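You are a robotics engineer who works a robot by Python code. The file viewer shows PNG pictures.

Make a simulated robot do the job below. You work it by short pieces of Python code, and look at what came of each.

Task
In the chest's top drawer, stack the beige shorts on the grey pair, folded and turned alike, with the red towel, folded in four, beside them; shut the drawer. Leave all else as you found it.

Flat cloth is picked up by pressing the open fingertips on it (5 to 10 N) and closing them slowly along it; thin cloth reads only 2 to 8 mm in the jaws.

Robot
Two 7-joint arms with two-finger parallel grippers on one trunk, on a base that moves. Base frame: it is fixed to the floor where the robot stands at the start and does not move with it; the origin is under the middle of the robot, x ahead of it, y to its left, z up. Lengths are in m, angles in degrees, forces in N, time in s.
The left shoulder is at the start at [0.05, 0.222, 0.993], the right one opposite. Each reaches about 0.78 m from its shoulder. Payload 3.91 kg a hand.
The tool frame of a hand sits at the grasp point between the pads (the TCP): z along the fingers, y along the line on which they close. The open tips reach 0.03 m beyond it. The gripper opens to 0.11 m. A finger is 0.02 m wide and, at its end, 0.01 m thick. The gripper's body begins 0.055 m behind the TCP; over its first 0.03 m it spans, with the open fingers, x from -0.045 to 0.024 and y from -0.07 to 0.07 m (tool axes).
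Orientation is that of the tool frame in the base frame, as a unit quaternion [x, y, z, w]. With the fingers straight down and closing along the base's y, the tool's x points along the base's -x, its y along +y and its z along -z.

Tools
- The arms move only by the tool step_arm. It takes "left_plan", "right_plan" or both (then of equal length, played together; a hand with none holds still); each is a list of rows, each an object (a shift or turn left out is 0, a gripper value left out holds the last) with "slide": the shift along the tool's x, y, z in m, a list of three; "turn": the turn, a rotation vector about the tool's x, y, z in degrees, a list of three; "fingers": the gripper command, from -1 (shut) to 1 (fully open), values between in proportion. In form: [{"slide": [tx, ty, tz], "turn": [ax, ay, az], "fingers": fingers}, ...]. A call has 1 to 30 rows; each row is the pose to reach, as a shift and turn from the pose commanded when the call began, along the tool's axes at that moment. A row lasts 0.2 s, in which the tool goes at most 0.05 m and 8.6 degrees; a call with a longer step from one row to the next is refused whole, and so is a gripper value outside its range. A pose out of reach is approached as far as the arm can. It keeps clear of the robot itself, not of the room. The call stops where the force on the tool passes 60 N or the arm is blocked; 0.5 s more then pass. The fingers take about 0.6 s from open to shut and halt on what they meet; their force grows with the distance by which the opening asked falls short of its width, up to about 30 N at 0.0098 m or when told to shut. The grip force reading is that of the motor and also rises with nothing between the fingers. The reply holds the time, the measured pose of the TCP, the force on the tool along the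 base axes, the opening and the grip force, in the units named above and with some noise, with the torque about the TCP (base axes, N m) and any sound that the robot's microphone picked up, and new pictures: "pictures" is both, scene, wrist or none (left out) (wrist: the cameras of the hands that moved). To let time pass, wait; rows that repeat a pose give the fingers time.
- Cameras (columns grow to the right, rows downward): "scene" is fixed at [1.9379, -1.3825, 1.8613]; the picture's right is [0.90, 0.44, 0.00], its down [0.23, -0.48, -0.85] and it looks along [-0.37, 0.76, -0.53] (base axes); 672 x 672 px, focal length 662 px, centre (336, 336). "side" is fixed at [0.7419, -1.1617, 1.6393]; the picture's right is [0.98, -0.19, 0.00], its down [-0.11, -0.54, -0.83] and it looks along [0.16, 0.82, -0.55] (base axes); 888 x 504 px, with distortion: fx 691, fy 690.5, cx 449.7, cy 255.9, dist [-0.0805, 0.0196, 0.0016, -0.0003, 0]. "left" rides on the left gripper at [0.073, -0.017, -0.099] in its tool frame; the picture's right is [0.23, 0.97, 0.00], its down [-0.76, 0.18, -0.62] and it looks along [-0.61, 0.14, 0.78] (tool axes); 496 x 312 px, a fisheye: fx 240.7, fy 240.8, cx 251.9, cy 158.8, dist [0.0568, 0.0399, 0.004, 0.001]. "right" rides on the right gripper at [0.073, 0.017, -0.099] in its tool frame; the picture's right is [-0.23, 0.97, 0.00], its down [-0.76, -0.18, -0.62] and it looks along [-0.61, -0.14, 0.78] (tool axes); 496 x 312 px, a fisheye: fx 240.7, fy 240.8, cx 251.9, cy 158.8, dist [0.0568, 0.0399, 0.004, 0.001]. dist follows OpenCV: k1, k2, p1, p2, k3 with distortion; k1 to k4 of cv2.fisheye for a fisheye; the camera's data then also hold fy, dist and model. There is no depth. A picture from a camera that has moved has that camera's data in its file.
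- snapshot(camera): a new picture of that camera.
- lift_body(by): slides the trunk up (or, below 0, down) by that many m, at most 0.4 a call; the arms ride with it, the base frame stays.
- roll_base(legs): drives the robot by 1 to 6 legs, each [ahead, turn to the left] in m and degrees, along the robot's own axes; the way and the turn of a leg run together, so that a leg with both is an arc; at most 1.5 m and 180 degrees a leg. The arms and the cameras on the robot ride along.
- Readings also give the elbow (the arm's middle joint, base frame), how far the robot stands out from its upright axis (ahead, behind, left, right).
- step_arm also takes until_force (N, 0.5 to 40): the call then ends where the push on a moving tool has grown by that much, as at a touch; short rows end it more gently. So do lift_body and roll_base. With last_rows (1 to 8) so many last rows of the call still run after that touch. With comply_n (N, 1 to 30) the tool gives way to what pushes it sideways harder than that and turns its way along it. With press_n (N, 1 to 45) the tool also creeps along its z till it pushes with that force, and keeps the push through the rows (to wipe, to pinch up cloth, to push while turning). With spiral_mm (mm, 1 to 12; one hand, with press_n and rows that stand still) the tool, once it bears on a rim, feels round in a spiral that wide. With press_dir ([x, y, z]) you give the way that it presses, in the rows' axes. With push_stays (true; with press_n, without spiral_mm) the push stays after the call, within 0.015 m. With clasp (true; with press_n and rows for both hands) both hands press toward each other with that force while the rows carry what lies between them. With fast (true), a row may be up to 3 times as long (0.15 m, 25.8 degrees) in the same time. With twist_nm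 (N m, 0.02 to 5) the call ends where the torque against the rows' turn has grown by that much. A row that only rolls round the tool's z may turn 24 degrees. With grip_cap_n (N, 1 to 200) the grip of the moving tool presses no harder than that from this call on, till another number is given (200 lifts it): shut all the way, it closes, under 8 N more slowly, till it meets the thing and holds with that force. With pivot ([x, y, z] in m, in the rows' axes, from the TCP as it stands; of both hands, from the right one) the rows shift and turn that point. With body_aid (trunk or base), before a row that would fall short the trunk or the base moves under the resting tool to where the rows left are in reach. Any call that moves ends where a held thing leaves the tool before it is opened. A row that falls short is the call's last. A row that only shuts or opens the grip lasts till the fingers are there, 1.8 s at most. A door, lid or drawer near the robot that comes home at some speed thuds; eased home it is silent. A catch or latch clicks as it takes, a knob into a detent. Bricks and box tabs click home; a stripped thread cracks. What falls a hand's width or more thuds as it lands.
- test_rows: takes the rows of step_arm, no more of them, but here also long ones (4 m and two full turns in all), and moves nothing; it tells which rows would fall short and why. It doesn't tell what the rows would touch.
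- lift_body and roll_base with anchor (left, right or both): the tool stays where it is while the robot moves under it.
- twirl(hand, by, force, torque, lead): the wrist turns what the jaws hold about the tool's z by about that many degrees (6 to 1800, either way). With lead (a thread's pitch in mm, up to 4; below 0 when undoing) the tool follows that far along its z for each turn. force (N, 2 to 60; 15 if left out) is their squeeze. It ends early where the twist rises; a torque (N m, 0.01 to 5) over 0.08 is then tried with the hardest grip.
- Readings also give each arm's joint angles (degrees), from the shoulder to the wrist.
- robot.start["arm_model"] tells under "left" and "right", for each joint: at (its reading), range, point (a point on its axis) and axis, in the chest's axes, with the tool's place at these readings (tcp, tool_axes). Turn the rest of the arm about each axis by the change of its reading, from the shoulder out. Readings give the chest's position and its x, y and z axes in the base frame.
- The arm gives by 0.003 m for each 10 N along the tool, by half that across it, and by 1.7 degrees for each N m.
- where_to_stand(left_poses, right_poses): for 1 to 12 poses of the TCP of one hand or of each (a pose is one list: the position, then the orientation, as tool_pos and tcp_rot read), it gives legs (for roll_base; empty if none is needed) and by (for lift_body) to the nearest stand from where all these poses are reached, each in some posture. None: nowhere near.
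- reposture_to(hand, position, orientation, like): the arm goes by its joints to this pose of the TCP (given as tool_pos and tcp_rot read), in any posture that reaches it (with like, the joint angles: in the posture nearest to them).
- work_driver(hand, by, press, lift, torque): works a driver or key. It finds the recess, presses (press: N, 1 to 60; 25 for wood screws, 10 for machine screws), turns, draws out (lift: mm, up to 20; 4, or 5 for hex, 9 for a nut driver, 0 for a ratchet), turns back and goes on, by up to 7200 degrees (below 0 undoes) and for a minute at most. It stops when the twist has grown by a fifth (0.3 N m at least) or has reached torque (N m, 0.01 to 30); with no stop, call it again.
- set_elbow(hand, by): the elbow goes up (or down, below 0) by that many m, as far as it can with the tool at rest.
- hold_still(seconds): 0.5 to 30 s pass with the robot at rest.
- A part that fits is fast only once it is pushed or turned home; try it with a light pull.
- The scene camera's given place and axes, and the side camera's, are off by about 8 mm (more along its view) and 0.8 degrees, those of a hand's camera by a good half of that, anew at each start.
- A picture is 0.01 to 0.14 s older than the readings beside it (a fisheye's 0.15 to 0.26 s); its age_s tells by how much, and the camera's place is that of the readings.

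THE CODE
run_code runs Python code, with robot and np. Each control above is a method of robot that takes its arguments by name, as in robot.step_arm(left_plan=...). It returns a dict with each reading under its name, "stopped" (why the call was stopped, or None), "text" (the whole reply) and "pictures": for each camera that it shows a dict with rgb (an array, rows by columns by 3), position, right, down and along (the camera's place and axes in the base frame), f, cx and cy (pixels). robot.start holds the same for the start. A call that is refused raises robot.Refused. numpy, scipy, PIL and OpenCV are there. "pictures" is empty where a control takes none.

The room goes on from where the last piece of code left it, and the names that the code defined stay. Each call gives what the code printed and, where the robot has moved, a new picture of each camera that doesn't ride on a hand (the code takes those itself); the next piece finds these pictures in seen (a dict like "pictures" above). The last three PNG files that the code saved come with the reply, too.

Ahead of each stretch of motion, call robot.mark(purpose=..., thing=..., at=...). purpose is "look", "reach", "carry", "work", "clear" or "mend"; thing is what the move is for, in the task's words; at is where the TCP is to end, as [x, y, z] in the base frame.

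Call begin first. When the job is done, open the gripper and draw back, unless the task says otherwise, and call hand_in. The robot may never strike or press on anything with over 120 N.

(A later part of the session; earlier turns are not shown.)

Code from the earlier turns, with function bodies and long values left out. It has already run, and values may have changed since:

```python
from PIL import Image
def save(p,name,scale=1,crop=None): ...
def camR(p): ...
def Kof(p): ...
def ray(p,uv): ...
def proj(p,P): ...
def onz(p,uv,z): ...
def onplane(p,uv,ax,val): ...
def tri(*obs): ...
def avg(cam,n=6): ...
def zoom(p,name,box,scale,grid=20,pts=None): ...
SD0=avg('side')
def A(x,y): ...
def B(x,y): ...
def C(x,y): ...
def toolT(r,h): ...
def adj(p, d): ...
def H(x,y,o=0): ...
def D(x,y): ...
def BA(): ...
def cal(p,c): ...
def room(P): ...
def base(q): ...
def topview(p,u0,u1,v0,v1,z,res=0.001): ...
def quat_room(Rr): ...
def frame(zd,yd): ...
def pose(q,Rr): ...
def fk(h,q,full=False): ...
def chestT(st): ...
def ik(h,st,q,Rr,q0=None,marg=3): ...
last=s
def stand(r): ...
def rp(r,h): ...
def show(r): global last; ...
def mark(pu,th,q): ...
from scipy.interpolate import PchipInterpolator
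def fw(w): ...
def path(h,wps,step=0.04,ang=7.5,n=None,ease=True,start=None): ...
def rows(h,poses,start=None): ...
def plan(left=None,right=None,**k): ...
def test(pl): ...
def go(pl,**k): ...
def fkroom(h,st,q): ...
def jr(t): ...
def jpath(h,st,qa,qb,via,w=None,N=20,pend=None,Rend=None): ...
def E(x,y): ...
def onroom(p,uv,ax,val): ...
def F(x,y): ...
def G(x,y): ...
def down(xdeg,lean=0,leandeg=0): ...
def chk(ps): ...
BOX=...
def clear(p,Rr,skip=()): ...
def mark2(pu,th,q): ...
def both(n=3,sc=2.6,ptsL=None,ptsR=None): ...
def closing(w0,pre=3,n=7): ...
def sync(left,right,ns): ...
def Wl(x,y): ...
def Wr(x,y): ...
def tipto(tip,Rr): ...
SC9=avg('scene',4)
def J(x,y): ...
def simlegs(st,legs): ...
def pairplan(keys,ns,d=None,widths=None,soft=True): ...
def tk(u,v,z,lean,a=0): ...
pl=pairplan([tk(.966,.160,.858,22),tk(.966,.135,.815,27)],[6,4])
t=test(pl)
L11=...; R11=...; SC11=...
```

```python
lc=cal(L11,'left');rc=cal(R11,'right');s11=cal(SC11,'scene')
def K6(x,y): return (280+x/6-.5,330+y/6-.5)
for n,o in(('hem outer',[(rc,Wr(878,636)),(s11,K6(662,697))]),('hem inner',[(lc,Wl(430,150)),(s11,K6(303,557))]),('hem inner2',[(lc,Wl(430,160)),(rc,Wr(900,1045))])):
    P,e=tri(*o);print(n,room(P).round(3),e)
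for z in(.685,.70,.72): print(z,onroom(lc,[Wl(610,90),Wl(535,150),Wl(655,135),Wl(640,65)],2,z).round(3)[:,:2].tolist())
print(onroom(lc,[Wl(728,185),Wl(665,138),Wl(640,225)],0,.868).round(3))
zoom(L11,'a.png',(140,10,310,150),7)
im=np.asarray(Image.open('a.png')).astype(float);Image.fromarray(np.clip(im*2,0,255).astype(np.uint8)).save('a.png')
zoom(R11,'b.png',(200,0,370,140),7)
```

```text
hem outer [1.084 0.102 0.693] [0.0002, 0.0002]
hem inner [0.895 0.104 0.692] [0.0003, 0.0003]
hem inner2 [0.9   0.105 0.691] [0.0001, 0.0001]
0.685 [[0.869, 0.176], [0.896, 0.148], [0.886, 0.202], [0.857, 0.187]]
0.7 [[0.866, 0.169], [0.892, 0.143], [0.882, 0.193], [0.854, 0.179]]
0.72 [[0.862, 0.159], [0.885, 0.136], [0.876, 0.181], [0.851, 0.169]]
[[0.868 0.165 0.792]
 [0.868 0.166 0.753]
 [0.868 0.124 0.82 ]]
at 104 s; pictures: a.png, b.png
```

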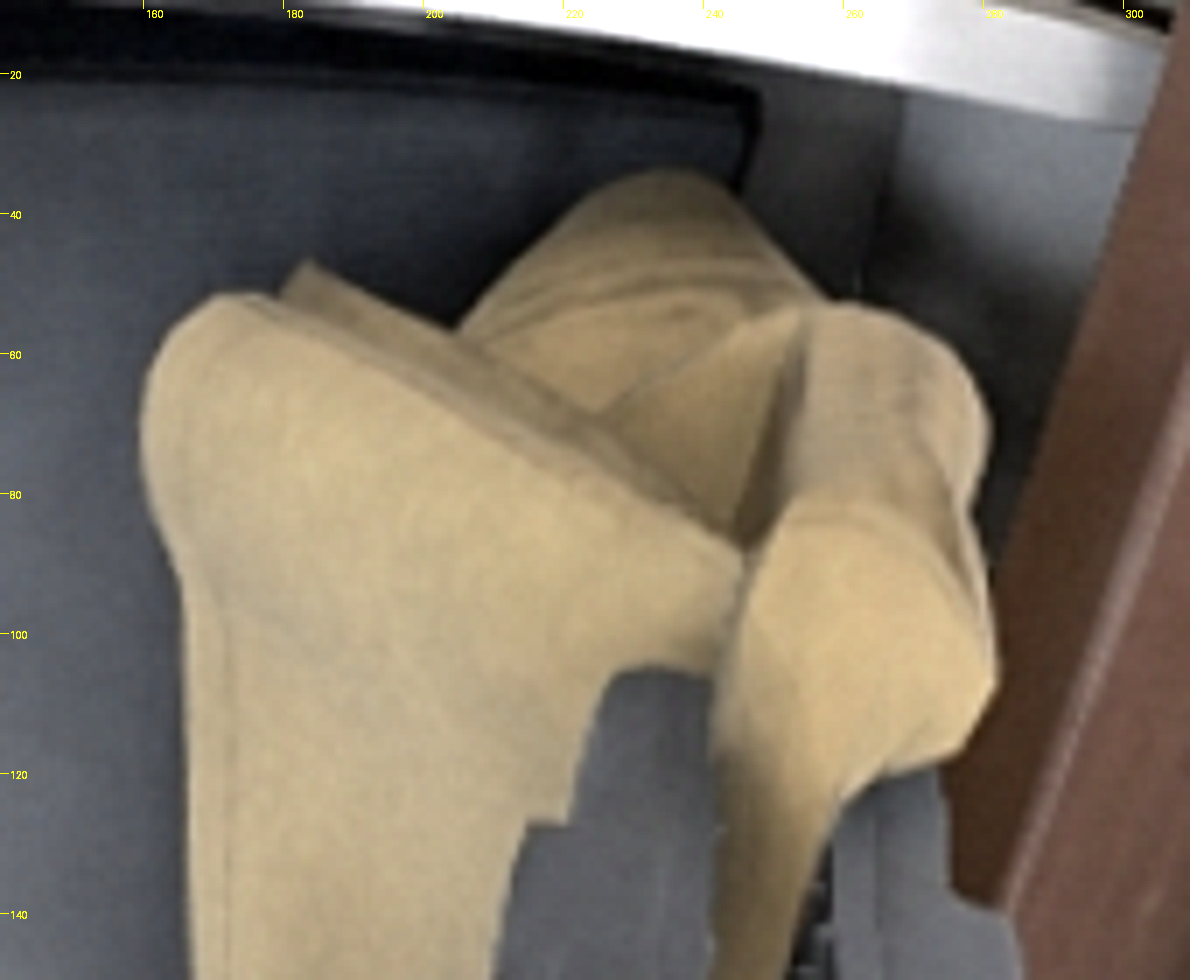

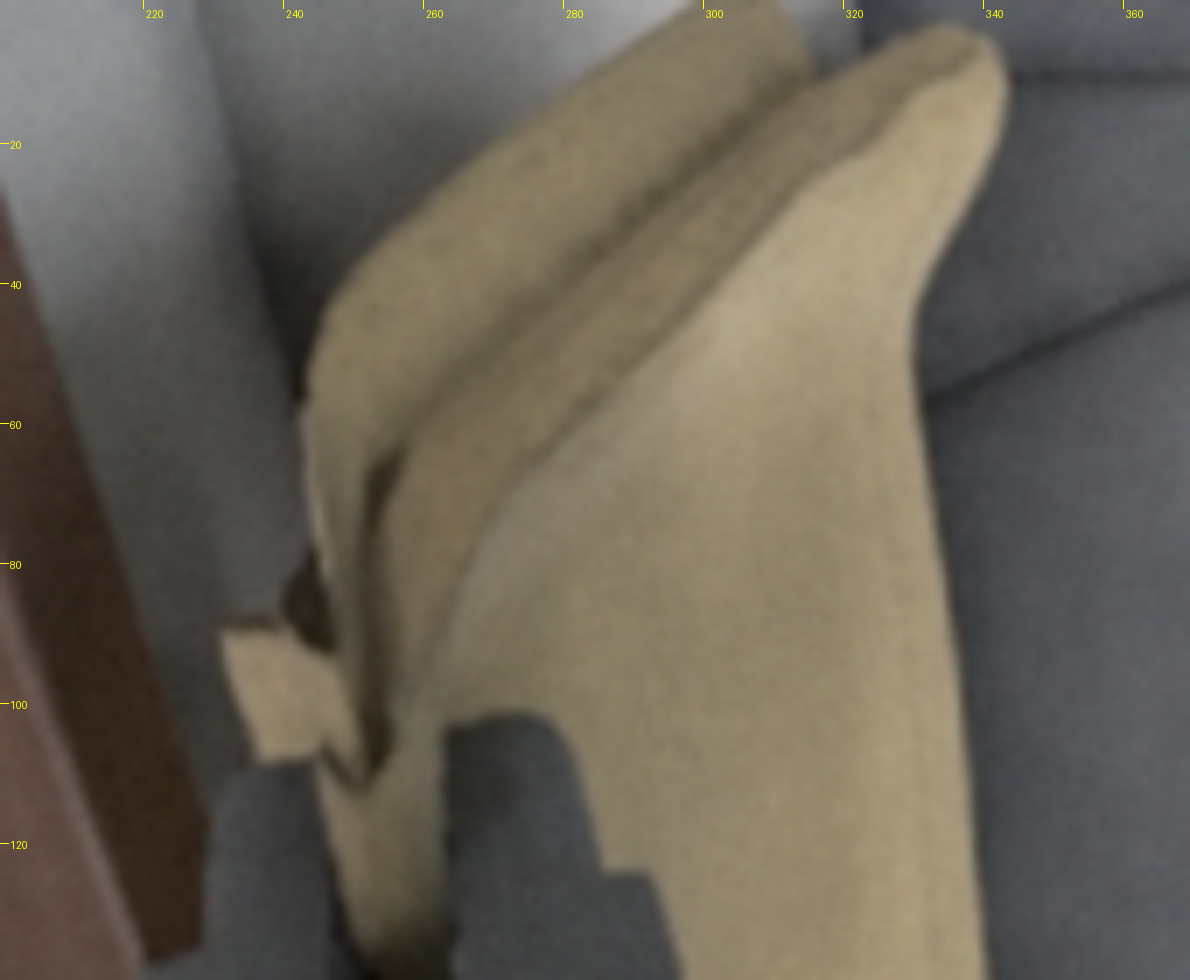

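```python
pl=pairplan([tk(.966,.142,.803,27),tk(.966,.10,.801,27),tk(.966,.05,.778,25),tk(.966,.015,.745,20),tk(.966,.002,.722,16)],[2,3,3,3,2]);t=test(pl)
if 'fall short' not in t['text']:
    mark('carry',"the beige shorts",[1.037,-.006,.751]);r=go(pl);L12,R12=both();SC12=avg('scene',3);zoom(SC12,'b.png',(280,350,440,480),6)
    lc=cal(L12,'left');rc=cal(R12,'right')
    im=Image.new('RGB',(1520,800));im.paste(topview(lc,.78,1.16,-.12,.28,.70,.0005),(0,0));im.paste(topview(rc,.78,1.16,-.12,.28,.70,.0005),(760,0));im.save('c.png')
```

```text
steps (np.float64(0.019), np.float64(2.5)) (np.float64(0.019), np.float64(2.5)) clear (0.007, 'front') (0.007, 'front')
13 rows: every row is in reach
t 107.0 stopped None stand (np.float64(0.7351), np.float64(-0.3486), np.float64(69.07), 1.2042)
left [ 0.8945 -0.0065  0.7502] z [ 0.    0.28 -0.96] y [-0.    0.96  0.28] F [ 1.5 -2.6 -0.5] w 0.0076 g 17.8 q [  66.   -1. -116.   80.   52.  -70.   30.]
right [ 1.038  -0.0061  0.7502] z [ 0.    0.28 -0.96] y [ 0.01 -0.96 -0.28] F [-1.5 -0.3  0.8] w 0.0079 g 24.3 q [  63.   40. -107.   94.   48.  -48.  -36.]
["left joints allow a turn about the tool's z of: [210.0, -180.0]", "right joints allow a turn about the tool's z of: [280.0, -160.0]"]
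at 107 s; pictures: scene, side, a.png, b.png, c.png
```

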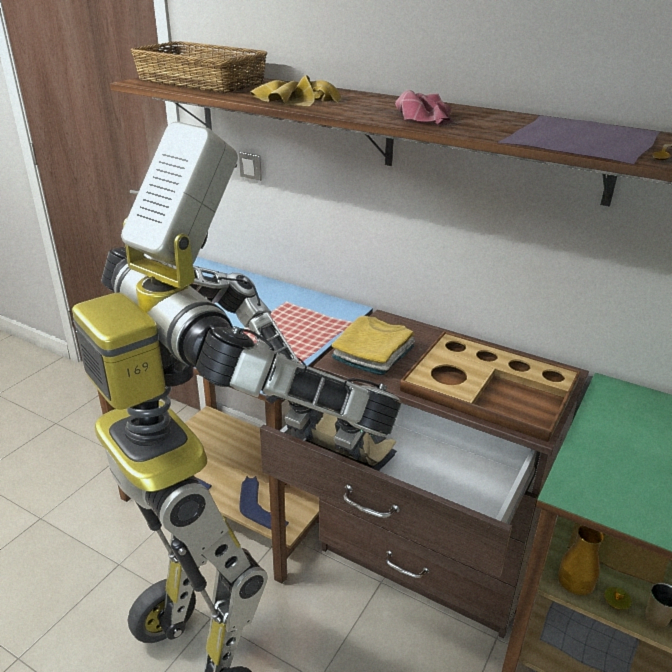

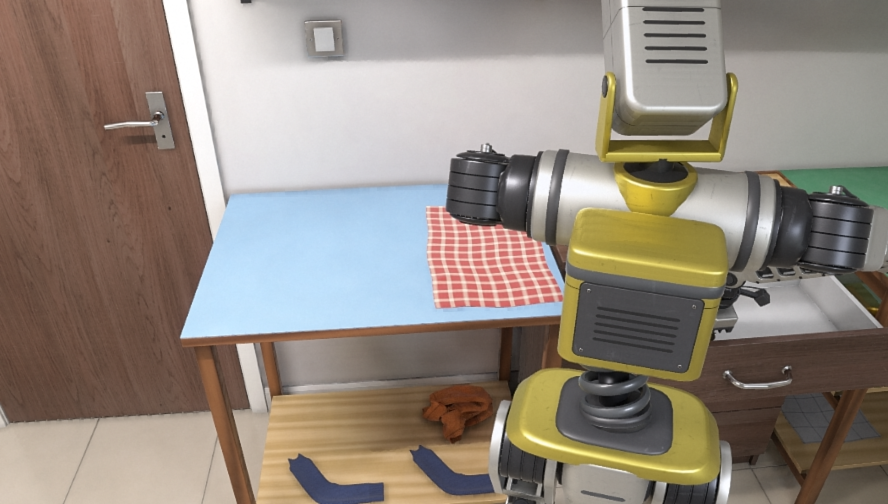

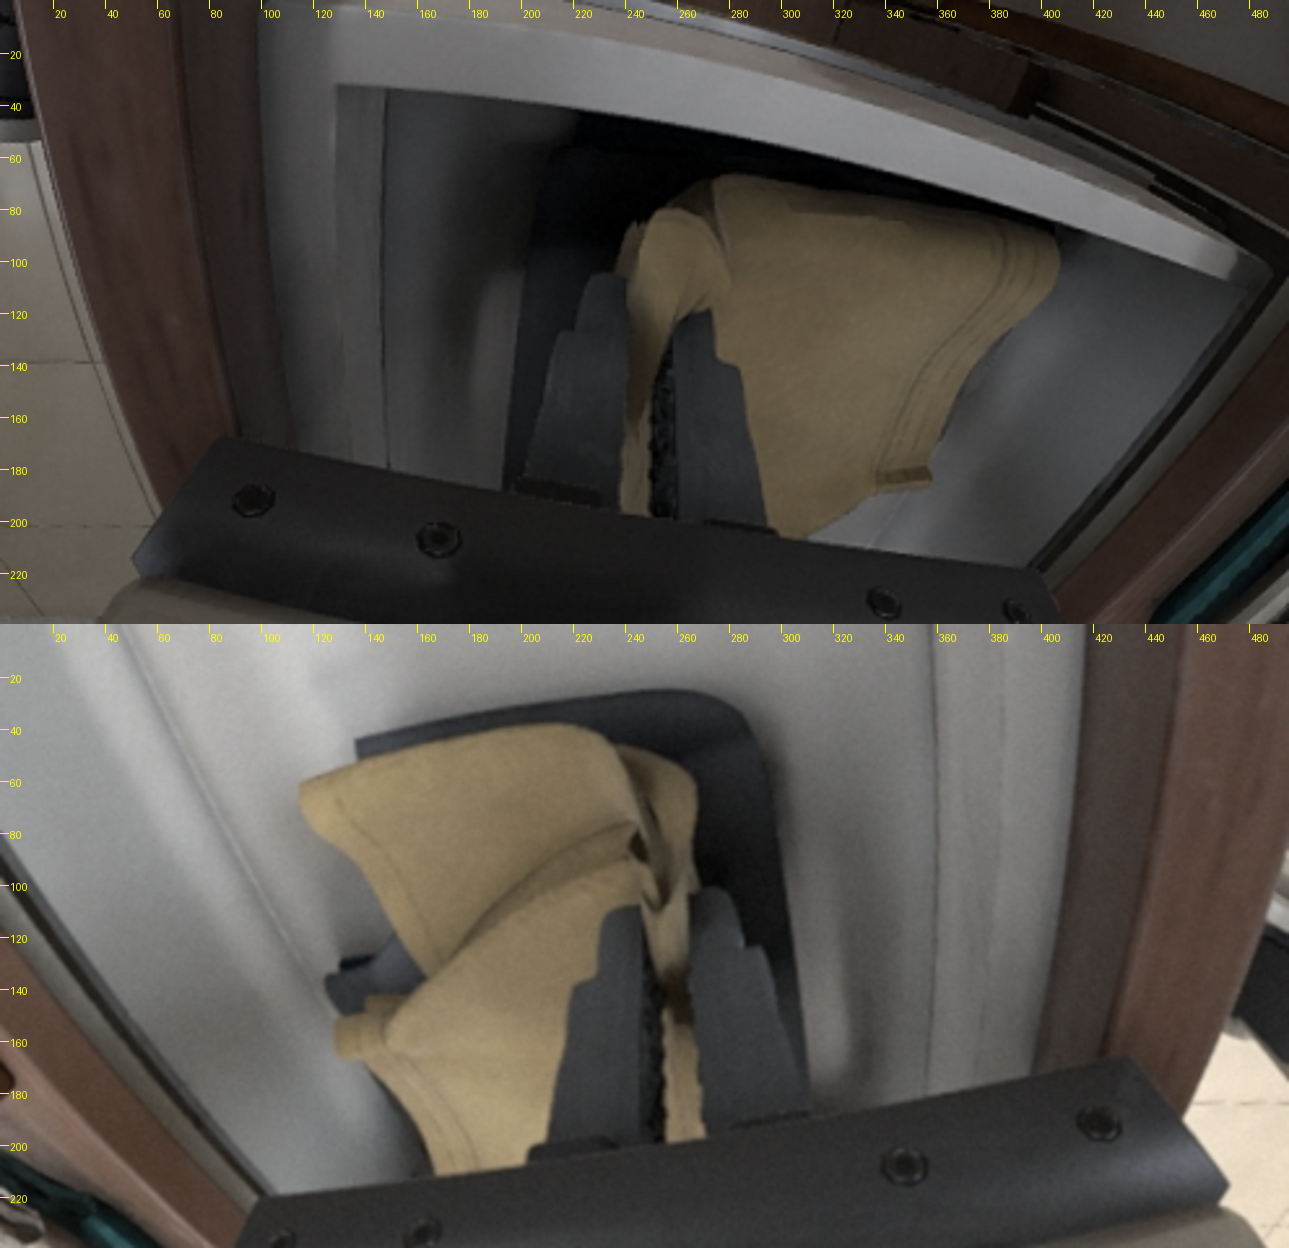

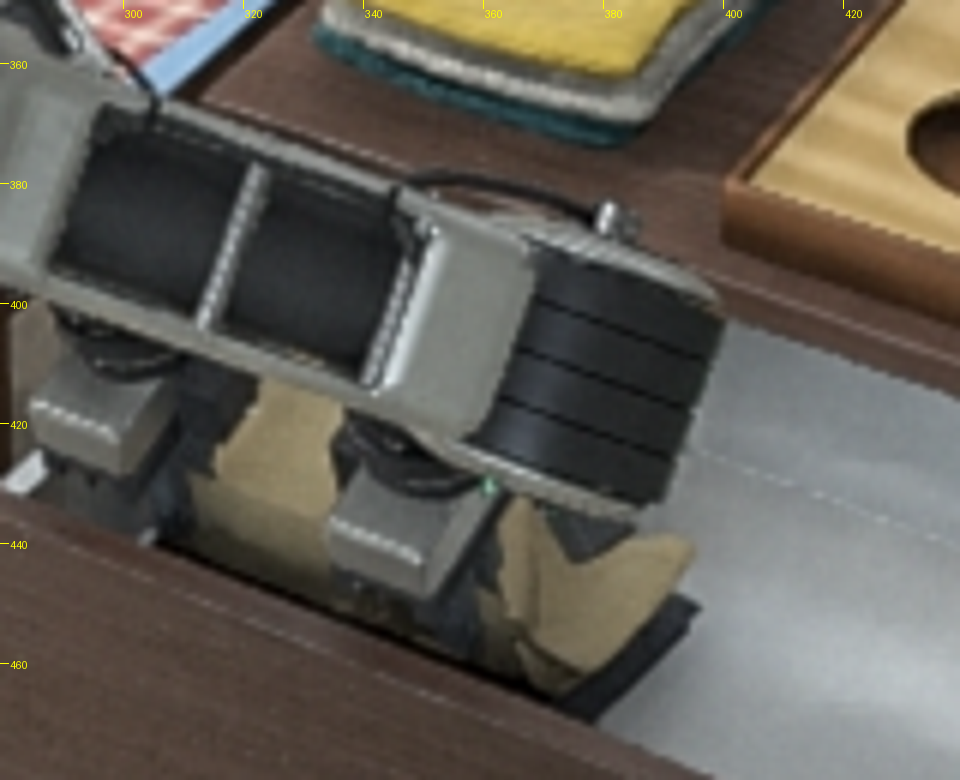

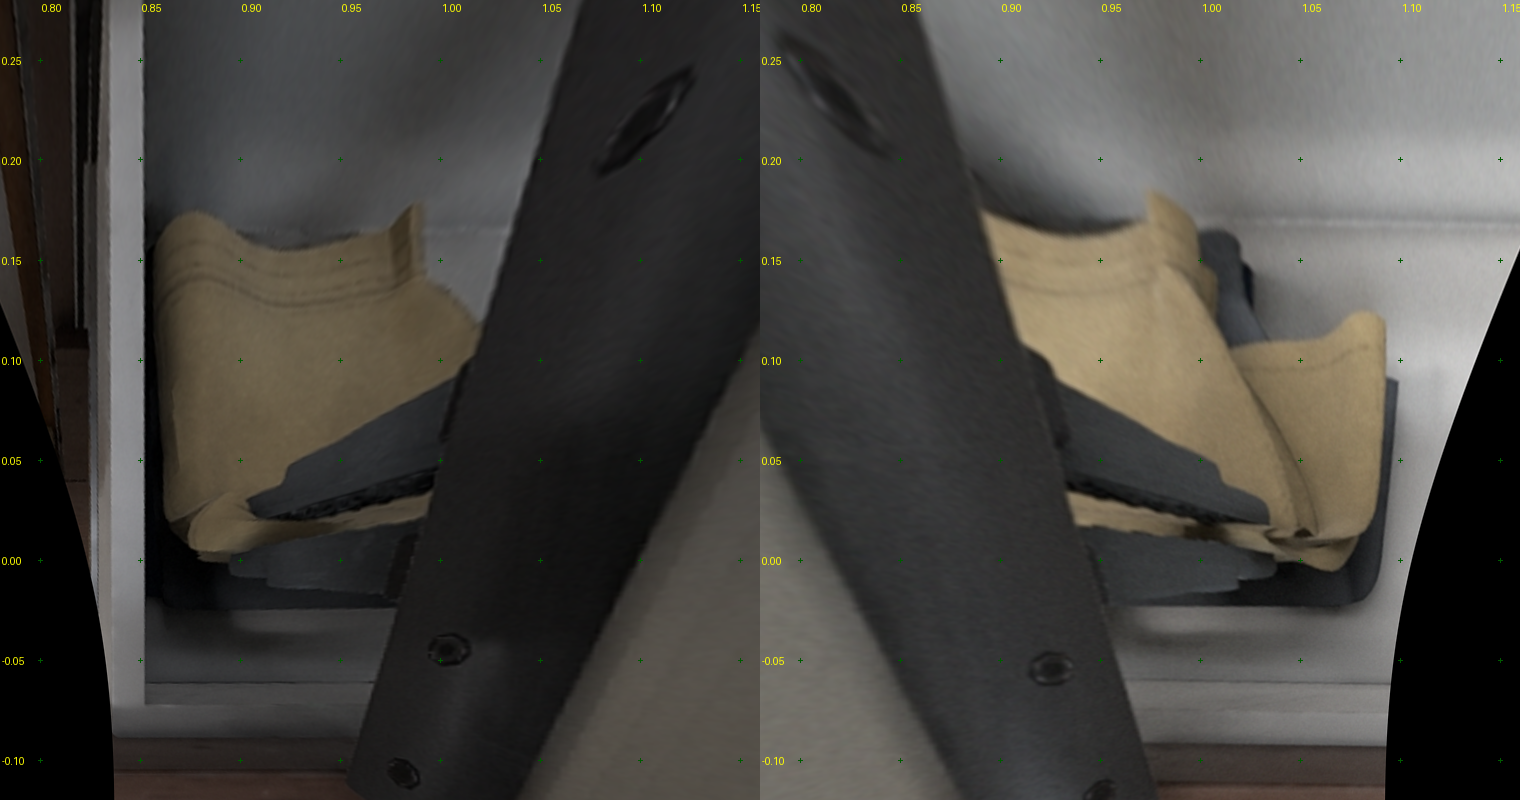

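```python
pl=pairplan([tk(.966,-.003,.721,15),tk(.966,-.024,.719,9)],[1,3],widths=[.03,.034],soft=False);t=test(pl)
if 'fall short' not in t['text']:
    mark('clear',"the beige shorts",[1.037,-.029,.749]);r=go(pl);L13,R13=both()
```

```text
steps (np.float64(0.007), np.float64(2.4)) (np.float64(0.007), np.float64(2.4)) clear (0.006, 'fw') (0.006, 'fw')
4 rows: every row is in reach
t 108.3 stopped None stand (np.float64(0.7351), np.float64(-0.3486), np.float64(69.07), 1.2041)
left [ 0.8936 -0.0291  0.7494] z [-0.    0.16 -0.99] y [0.   0.99 0.16] F [ 0.8 -0.4 -0.2] w 0.0336 g 0.1 q [  64.    0. -114.   81.   57.  -68.   26.]
right [ 1.0379 -0.0287  0.7488] z [-0.01  0.15 -0.99] y [-0.01 -0.99 -0.15] F [-1.3 -0.1  2.3] w 0.0339 g 0.0 q [  64.   40. -108.   95.   56.  -52.  -41.]
["left joints allow a turn about the tool's z of: [200.0, -180.0]", "right joints allow a turn about the tool's z of: [270.0, -150.0]"]
at 108 s; pictures: scene, side, a.png
```

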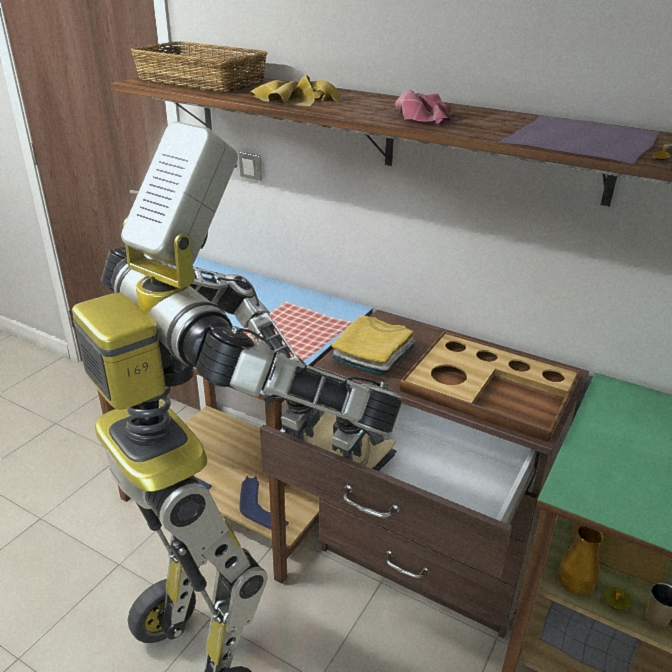

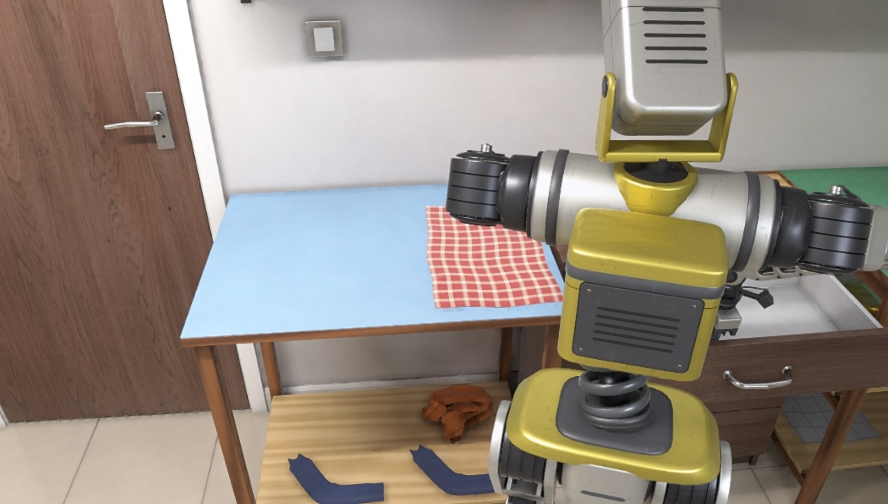

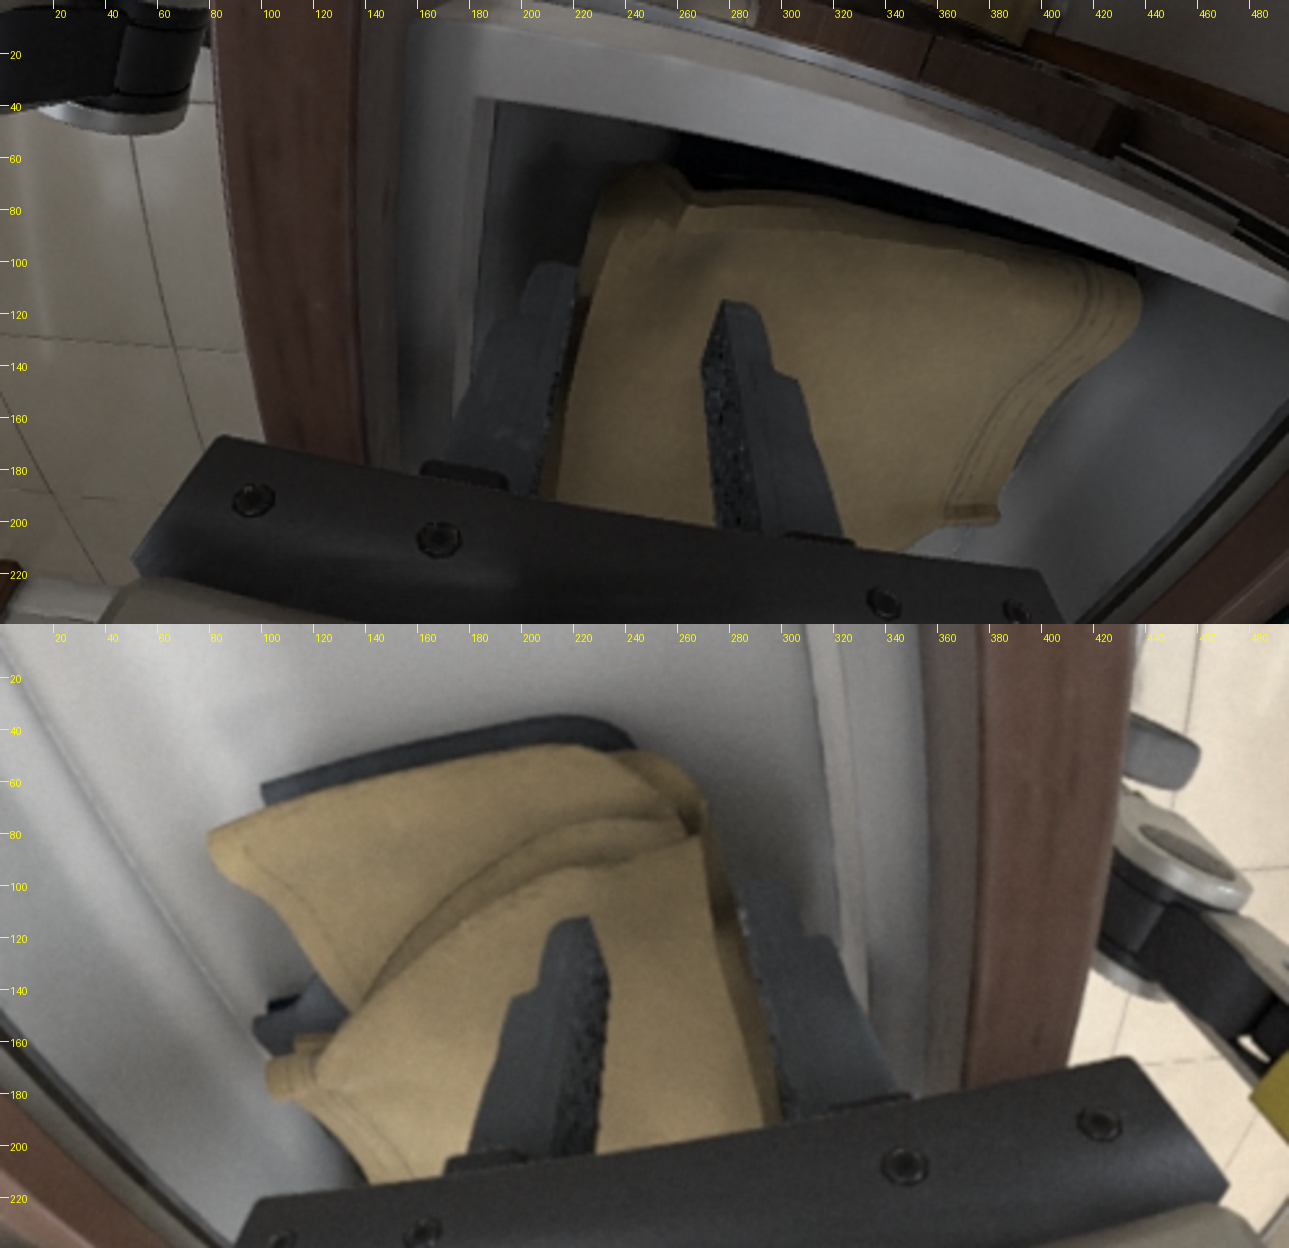

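```python
print('leg profile',(onroom(cal(SC9,'scene'),[(166,472),(152,473),(140,440),(118,402),(103,405),(110,365)],0,.445)-[0,-.2356,0]).round(3))
pl=pairplan([tk(.966,-.02,.79,5),tk(.966,.02,.90,0)],[4,5],d=.2,widths=[.034,.05]) if False else None
pL_,_=rp(last,'left');pR_,_=rp(last,'right')
pl=sync([([.894,-.026,.81],down(180,5,90),.034),([.865,.04,.92],down(180),.05)],[([1.038,-.026,.81],down(0,5,90),.034),([1.075,.04,.92],down(0),.05)],[3,5])
t=test(pl)
if 'fall short' not in t['text']:
    mark('clear',"the beige shorts",[1.075,.04,.92]);r=go(pl);L14,R14=both();SC14=avg('scene',3);zoom(SC14,'b.png',(280,350,440,480),6)
    lc=cal(L14,'left');rc=cal(R14,'right')
    im=Image.new('RGB',(1520,800));im.paste(topview(lc,.78,1.16,-.12,.28,.70,.0005),(0,0));im.paste(topview(rc,.78,1.16,-.12,.28,.70,.0005),(760,0));im.save('c.png')
```

```text
leg profile [[ 0.445  0.123  0.456]
 [ 0.445  0.07   0.495]
 [ 0.445  0.048  0.638]
 [ 0.445 -0.001  0.804]
 [ 0.445 -0.048  0.825]
 [ 0.445 -0.004  0.923]]
8 rows: every row is in reach
t 110.3 stopped None stand (np.float64(0.7351), np.float64(-0.3486), np.float64(69.07), 1.2033)
left [0.8647 0.0416 0.9203] z [ 0.   -0.01 -1.  ] y [ 0.01  1.   -0.01] F [-0.4 -0.8 -2.5] w 0.0496 g 0.0 q [ 82.  16. -97.  94.  82. -81.   9.]
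right [1.0741 0.0399 0.9211] z [-0.  0. -1.] y [ 0. -1. -0.] F [-2.5  0.3  0.7] w 0.0499 g 0.1 q [ 84.  39. -99.  89.  85. -78. -59.]
["left joints allow a turn about the tool's z of: [180.0, -160.0]", "right joints allow a turn about the tool's z of: [230.0, -110.0]"]
at 110 s; pictures: scene, side, a.png, b.png, c.png
```

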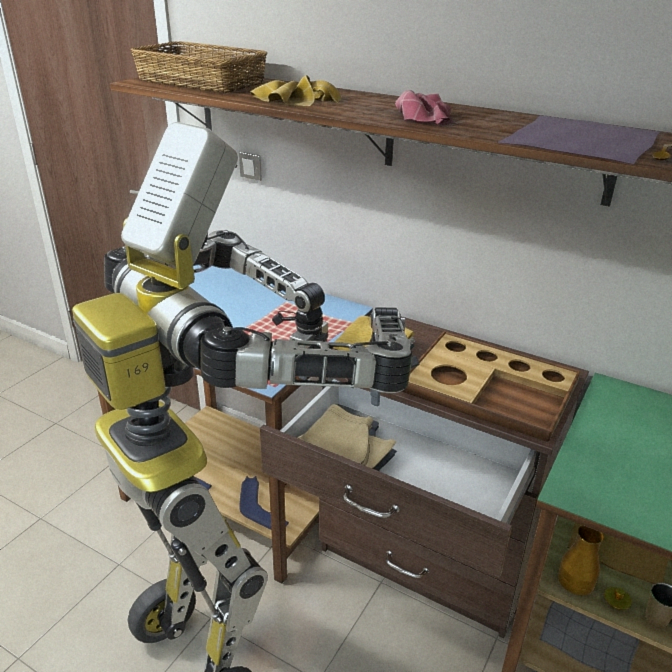

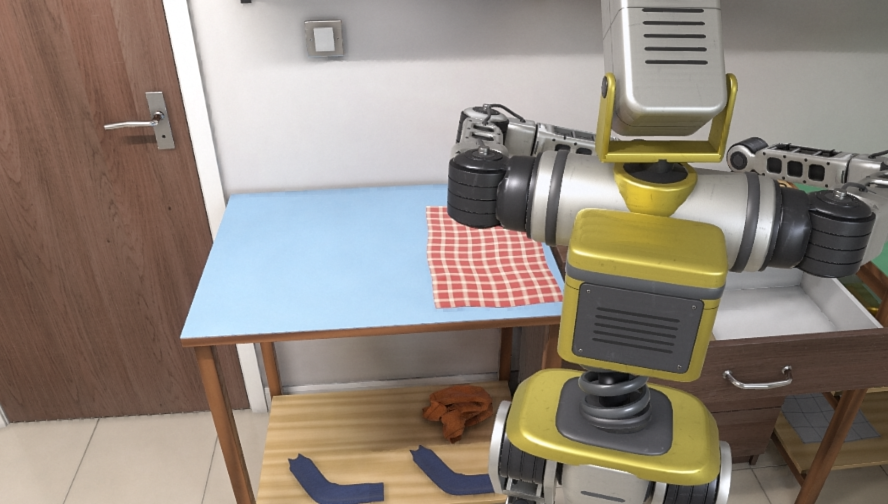

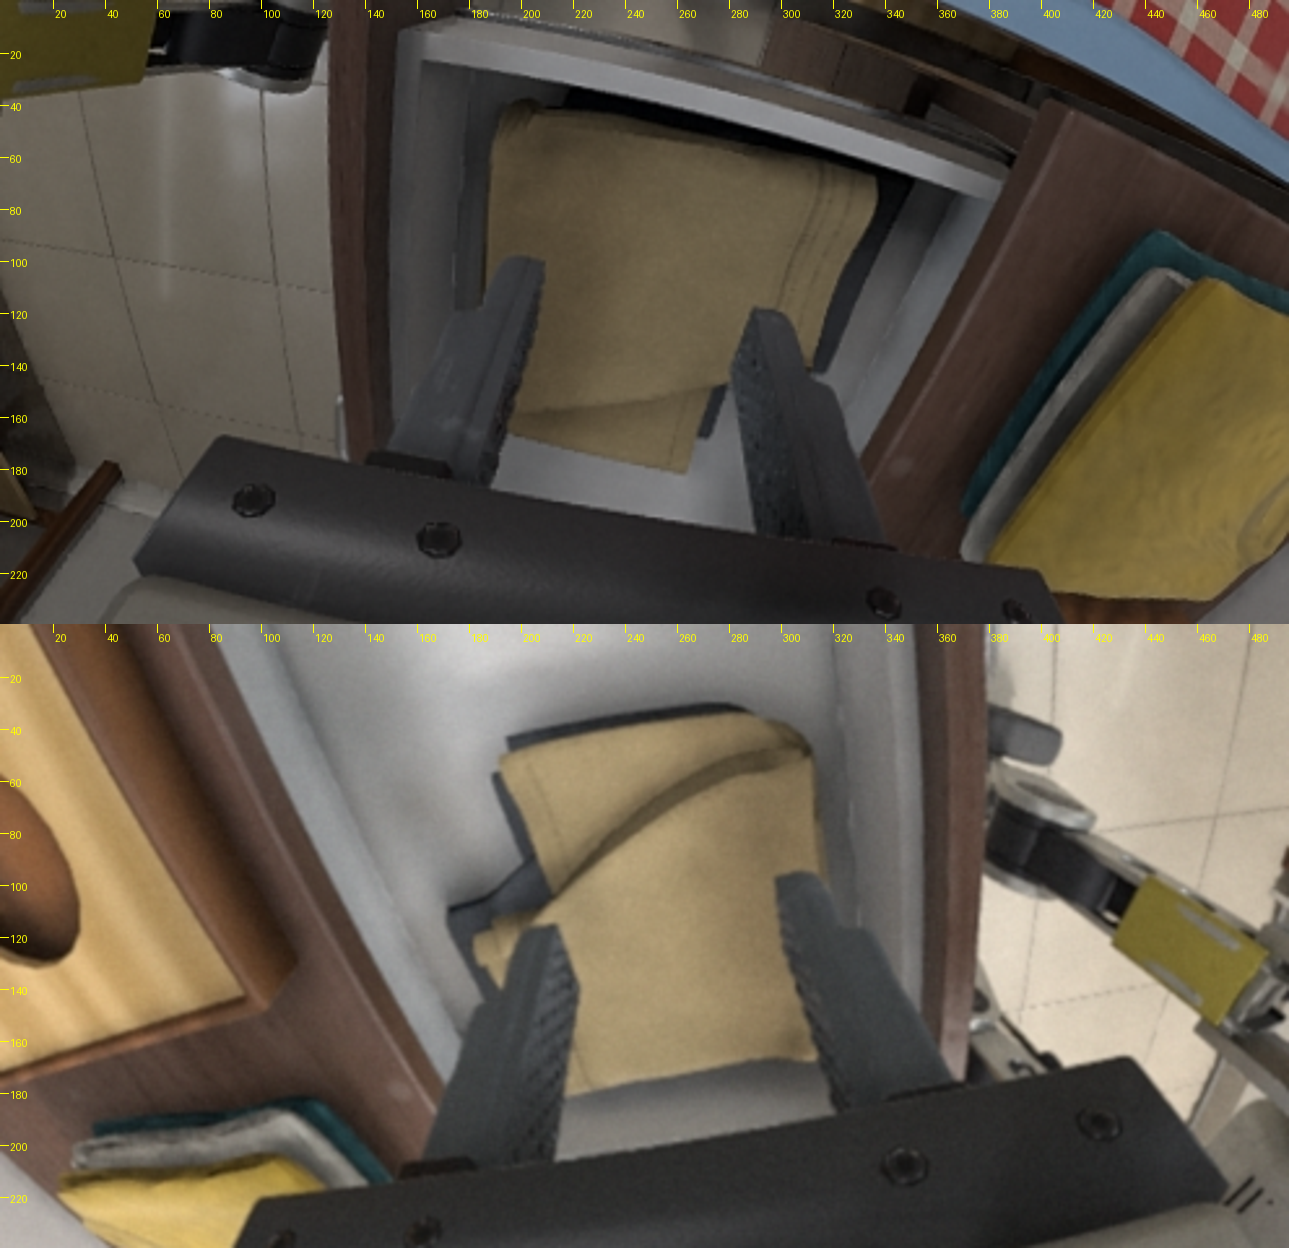

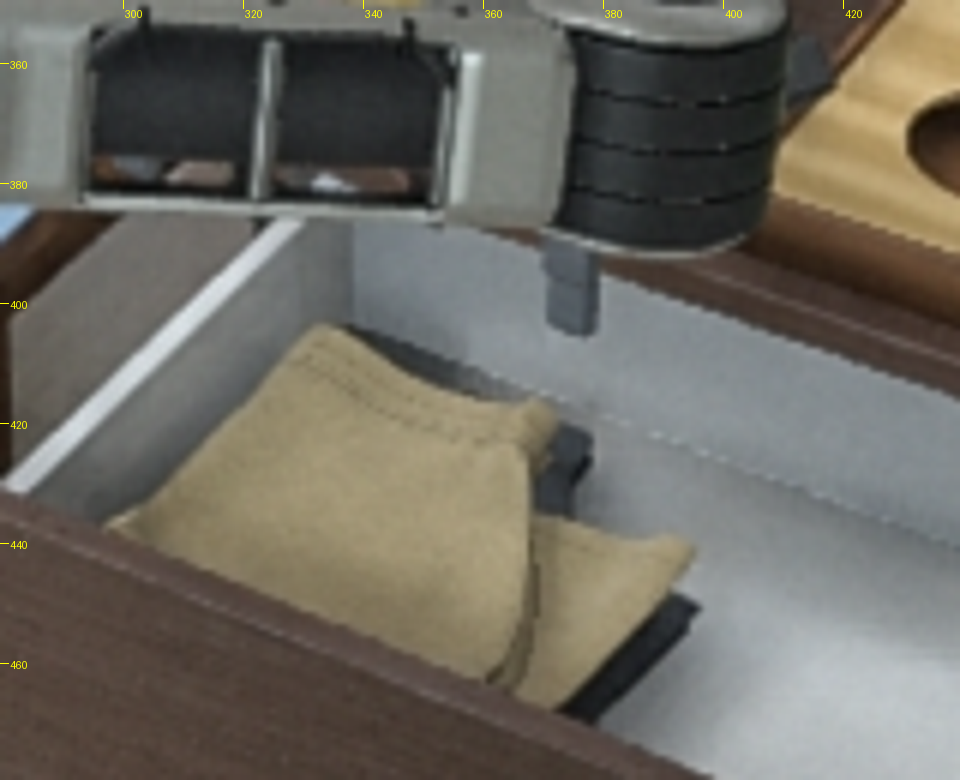

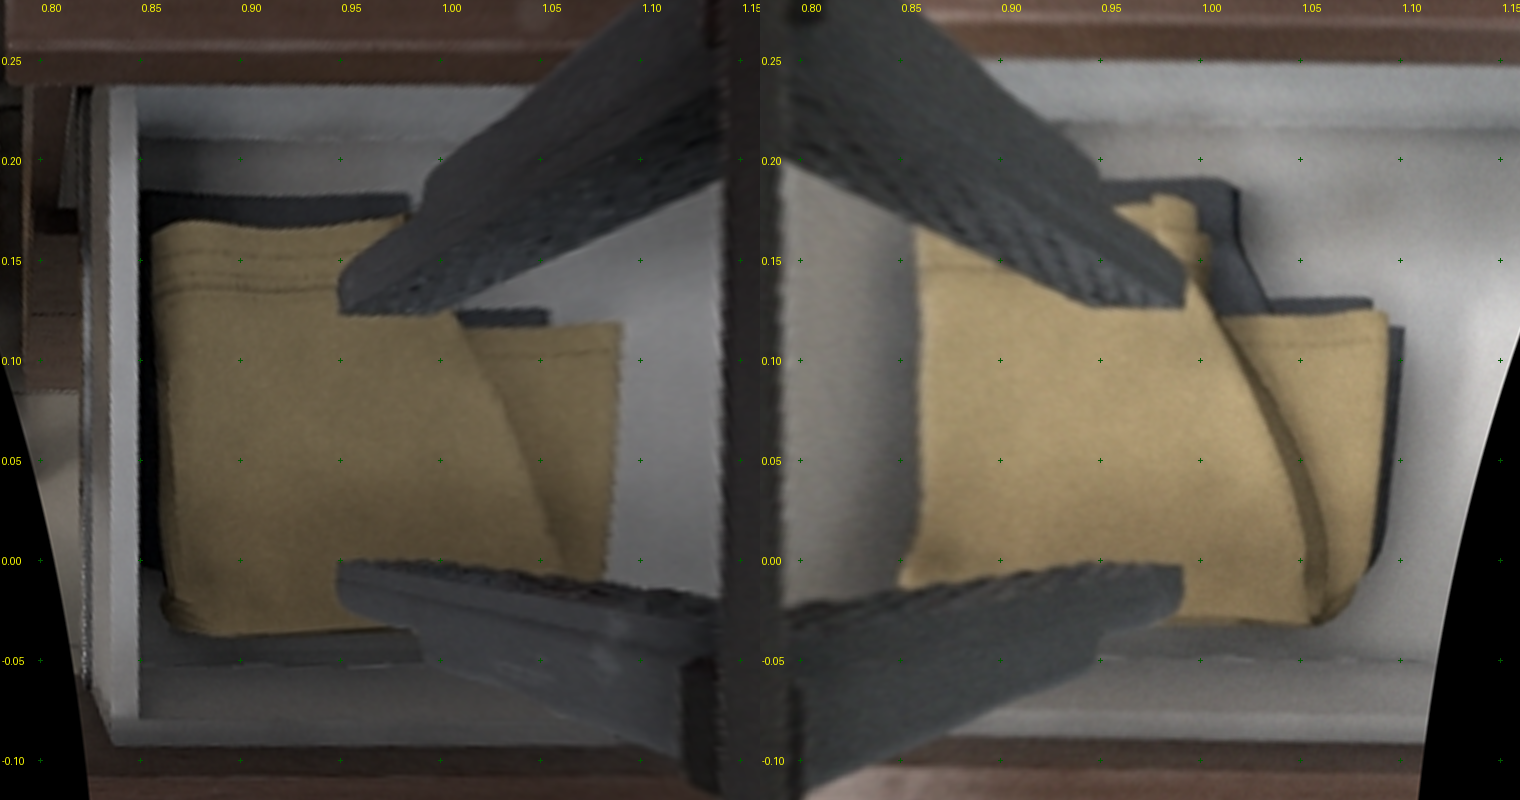

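```python
legs=[[.085,31]];S=simlegs(stand(last),legs)[-1];print(S);S=S+(1.203,)
for h,poses in(('left',[([.515,.255,.83],down(180)),([.505,.26,1.03],down(180,15,90)),([.505,.06,.84],down(180,30,90)),([.615,.07,.83],down(270)),([.615,.07,.98],down(270))]),
               ('right',[([.735,.255,.83],down(0)),([.725,.26,1.03],down(0,15,90)),([.725,.06,.84],down(0,30,90)),([.615,.235,.83],down(90)),([.615,.235,.98],down(90))])):
    q=last[h+'_joint angles']
    for P,Rr in poses:
        q,e1,e2=ik(h,S,P,Rr,q);print(h,P,q.round(),round(e1,1),round(e2,1))
topview(cal(SD0,'side'),.45,.8,0,.5,.80,.0005).save('a.png')
```

```text
(np.float64(0.743), np.float64(-0.265), np.float64(100.1))
left [0.515, 0.255, 0.83] [ 73.  16. -98.  53.  84. -71. -61.] 0.0 0.0
left [0.505, 0.26, 1.03] [ 92.  32. -91.  83.  82. -79. -48.] 0.0 0.0
left [0.505, 0.06, 0.84] [  57.   56. -101.  127.   20.  -65.   -9.] 0.0 0.0
left [0.615, 0.07, 0.83] [ 45.  26. -74. 106.  51. -94.  62.] 0.0 0.0
left [0.615, 0.07, 0.98] [  59.   25.  -64.  117.   69. -112.   71.] 0.0 0.0
right [0.735, 0.255, 0.83] [ 74.  16. -99.  64.  81. -71. -28.] 0.0 0.0
right [0.725, 0.26, 1.03] [ 94.  23. -94.  88.  79. -84. -14.] 0.0 0.0
right [0.725, 0.06, 0.84] [  66.   16. -113.  118.   30.  -93.   33.] 0.0 0.0
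right [0.615, 0.235, 0.83] [  69.   -8.  -92.   41.   76.  -75. -119.] 0.0 0.0
right [0.615, 0.235, 0.98] [  83.   -1.  -85.   57.   82.  -90. -112.] 0.0 0.0
at 110 s; pictures: a.png
```

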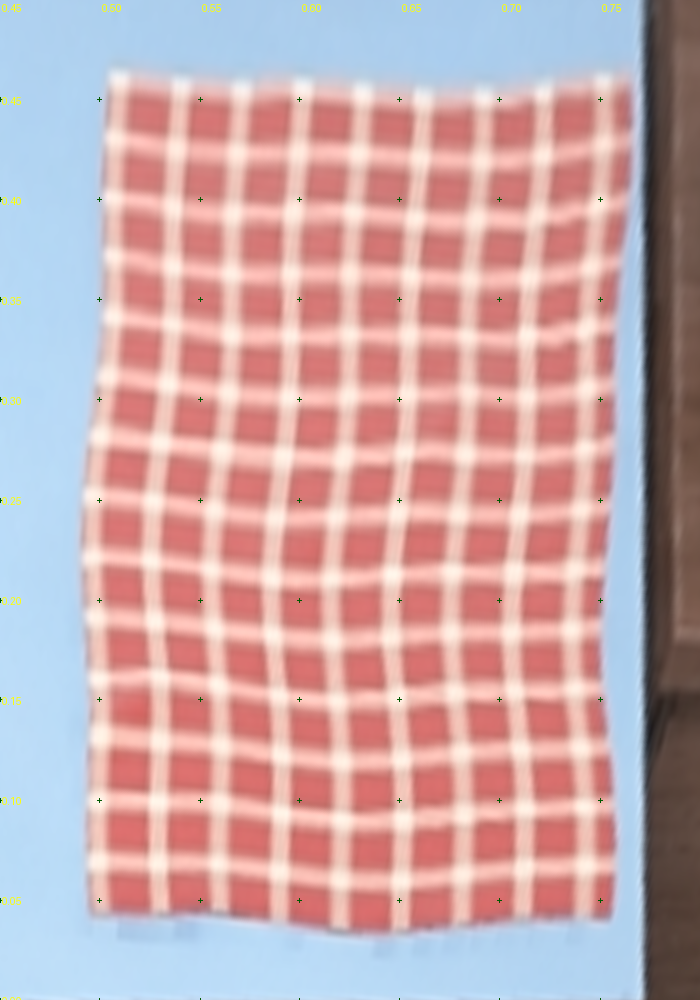

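```python
mark('reach',"the red towel",[.834,.243,.92])
r=robot.roll_base(legs=legs);show(r)
pl=plan(left=[([.54,.23,.905],down(184),.045),([.512,.2535,.865],down(180),.045)],right=[([.765,.25,.91],down(5),.045),([.734,.252,.865],down(0),.045)])
t=test(pl)
if 'fall short' not in t['text']:
    mark('reach',"the red towel",[.734,.252,.865]);r=go(pl);L15,R15=both()
    lc=cal(L15,'left');rc=cal(R15,'right')
    im=Image.new('RGB',(800,1000));im.paste(topview(lc,.44,.64,0,.5,.799,.0005),(0,0));im.paste(topview(rc,.6,.8,0,.5,.799,.0005),(400,0));im.save('c.png')
```

```text
t 117.8 stopped stopped in leg 1: the robot was blocked (trunk on something outside, right, 0.62 m up); the commanded pose is now the measured one stand (np.float64(0.7415), np.float64(-0.2735), np.float64(94.87), 1.2034)
left [0.6928 0.1303 0.9198] z [ 0.   -0.01 -1.  ] y [-0.43  0.9  -0.01] F [-0.5  0.4 -0.7] w 0.0496 g 0.1 q [ 82.  16. -97.  94.  81. -81.  10.]
right [0.8818 0.2197 0.9211] z [ 0.  0. -1.] y [ 0.44 -0.9  -0.  ] F [-1.9 -0.5  1.3] w 0.0499 g 0.0 q [ 84.  39. -99.  90.  85. -77. -59.]
['the trunk leant on something, up to 32 N', 'stops so far: 1', 'stopped in leg 1: the robot was blocked (trunk on something outside, right, 0.62 m up); the commanded pose is now the measured one']
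7 rows: every row is in reach
t 120.3 stopped None stand (np.float64(0.7415), np.float64(-0.2738), np.float64(94.97), 1.2024)
left [0.5124 0.253  0.8649] z [ 0.  0. -1.] y [-0.  1.  0.] F [ 0.6 -0.8 -1.1] w 0.0445 g 0.0 q [ 77.  26. -97.  63.  85. -74. -57.]
right [0.7344 0.2527 0.865 ] z [-0.  0. -1.] y [ 0. -1. -0.] F [-1.5 -0.9  2.1] w 0.0449 g 0.0 q [ 77.   8. -98.  58.  84. -75. -34.]
["left joints allow a turn about the tool's z of: [110.0, -230.0]", "right joints allow a turn about the tool's z of: [210.0, -130.0]", 'stops so far: 1']
at 120 s; pictures: scene, side, a.png, c.png
```

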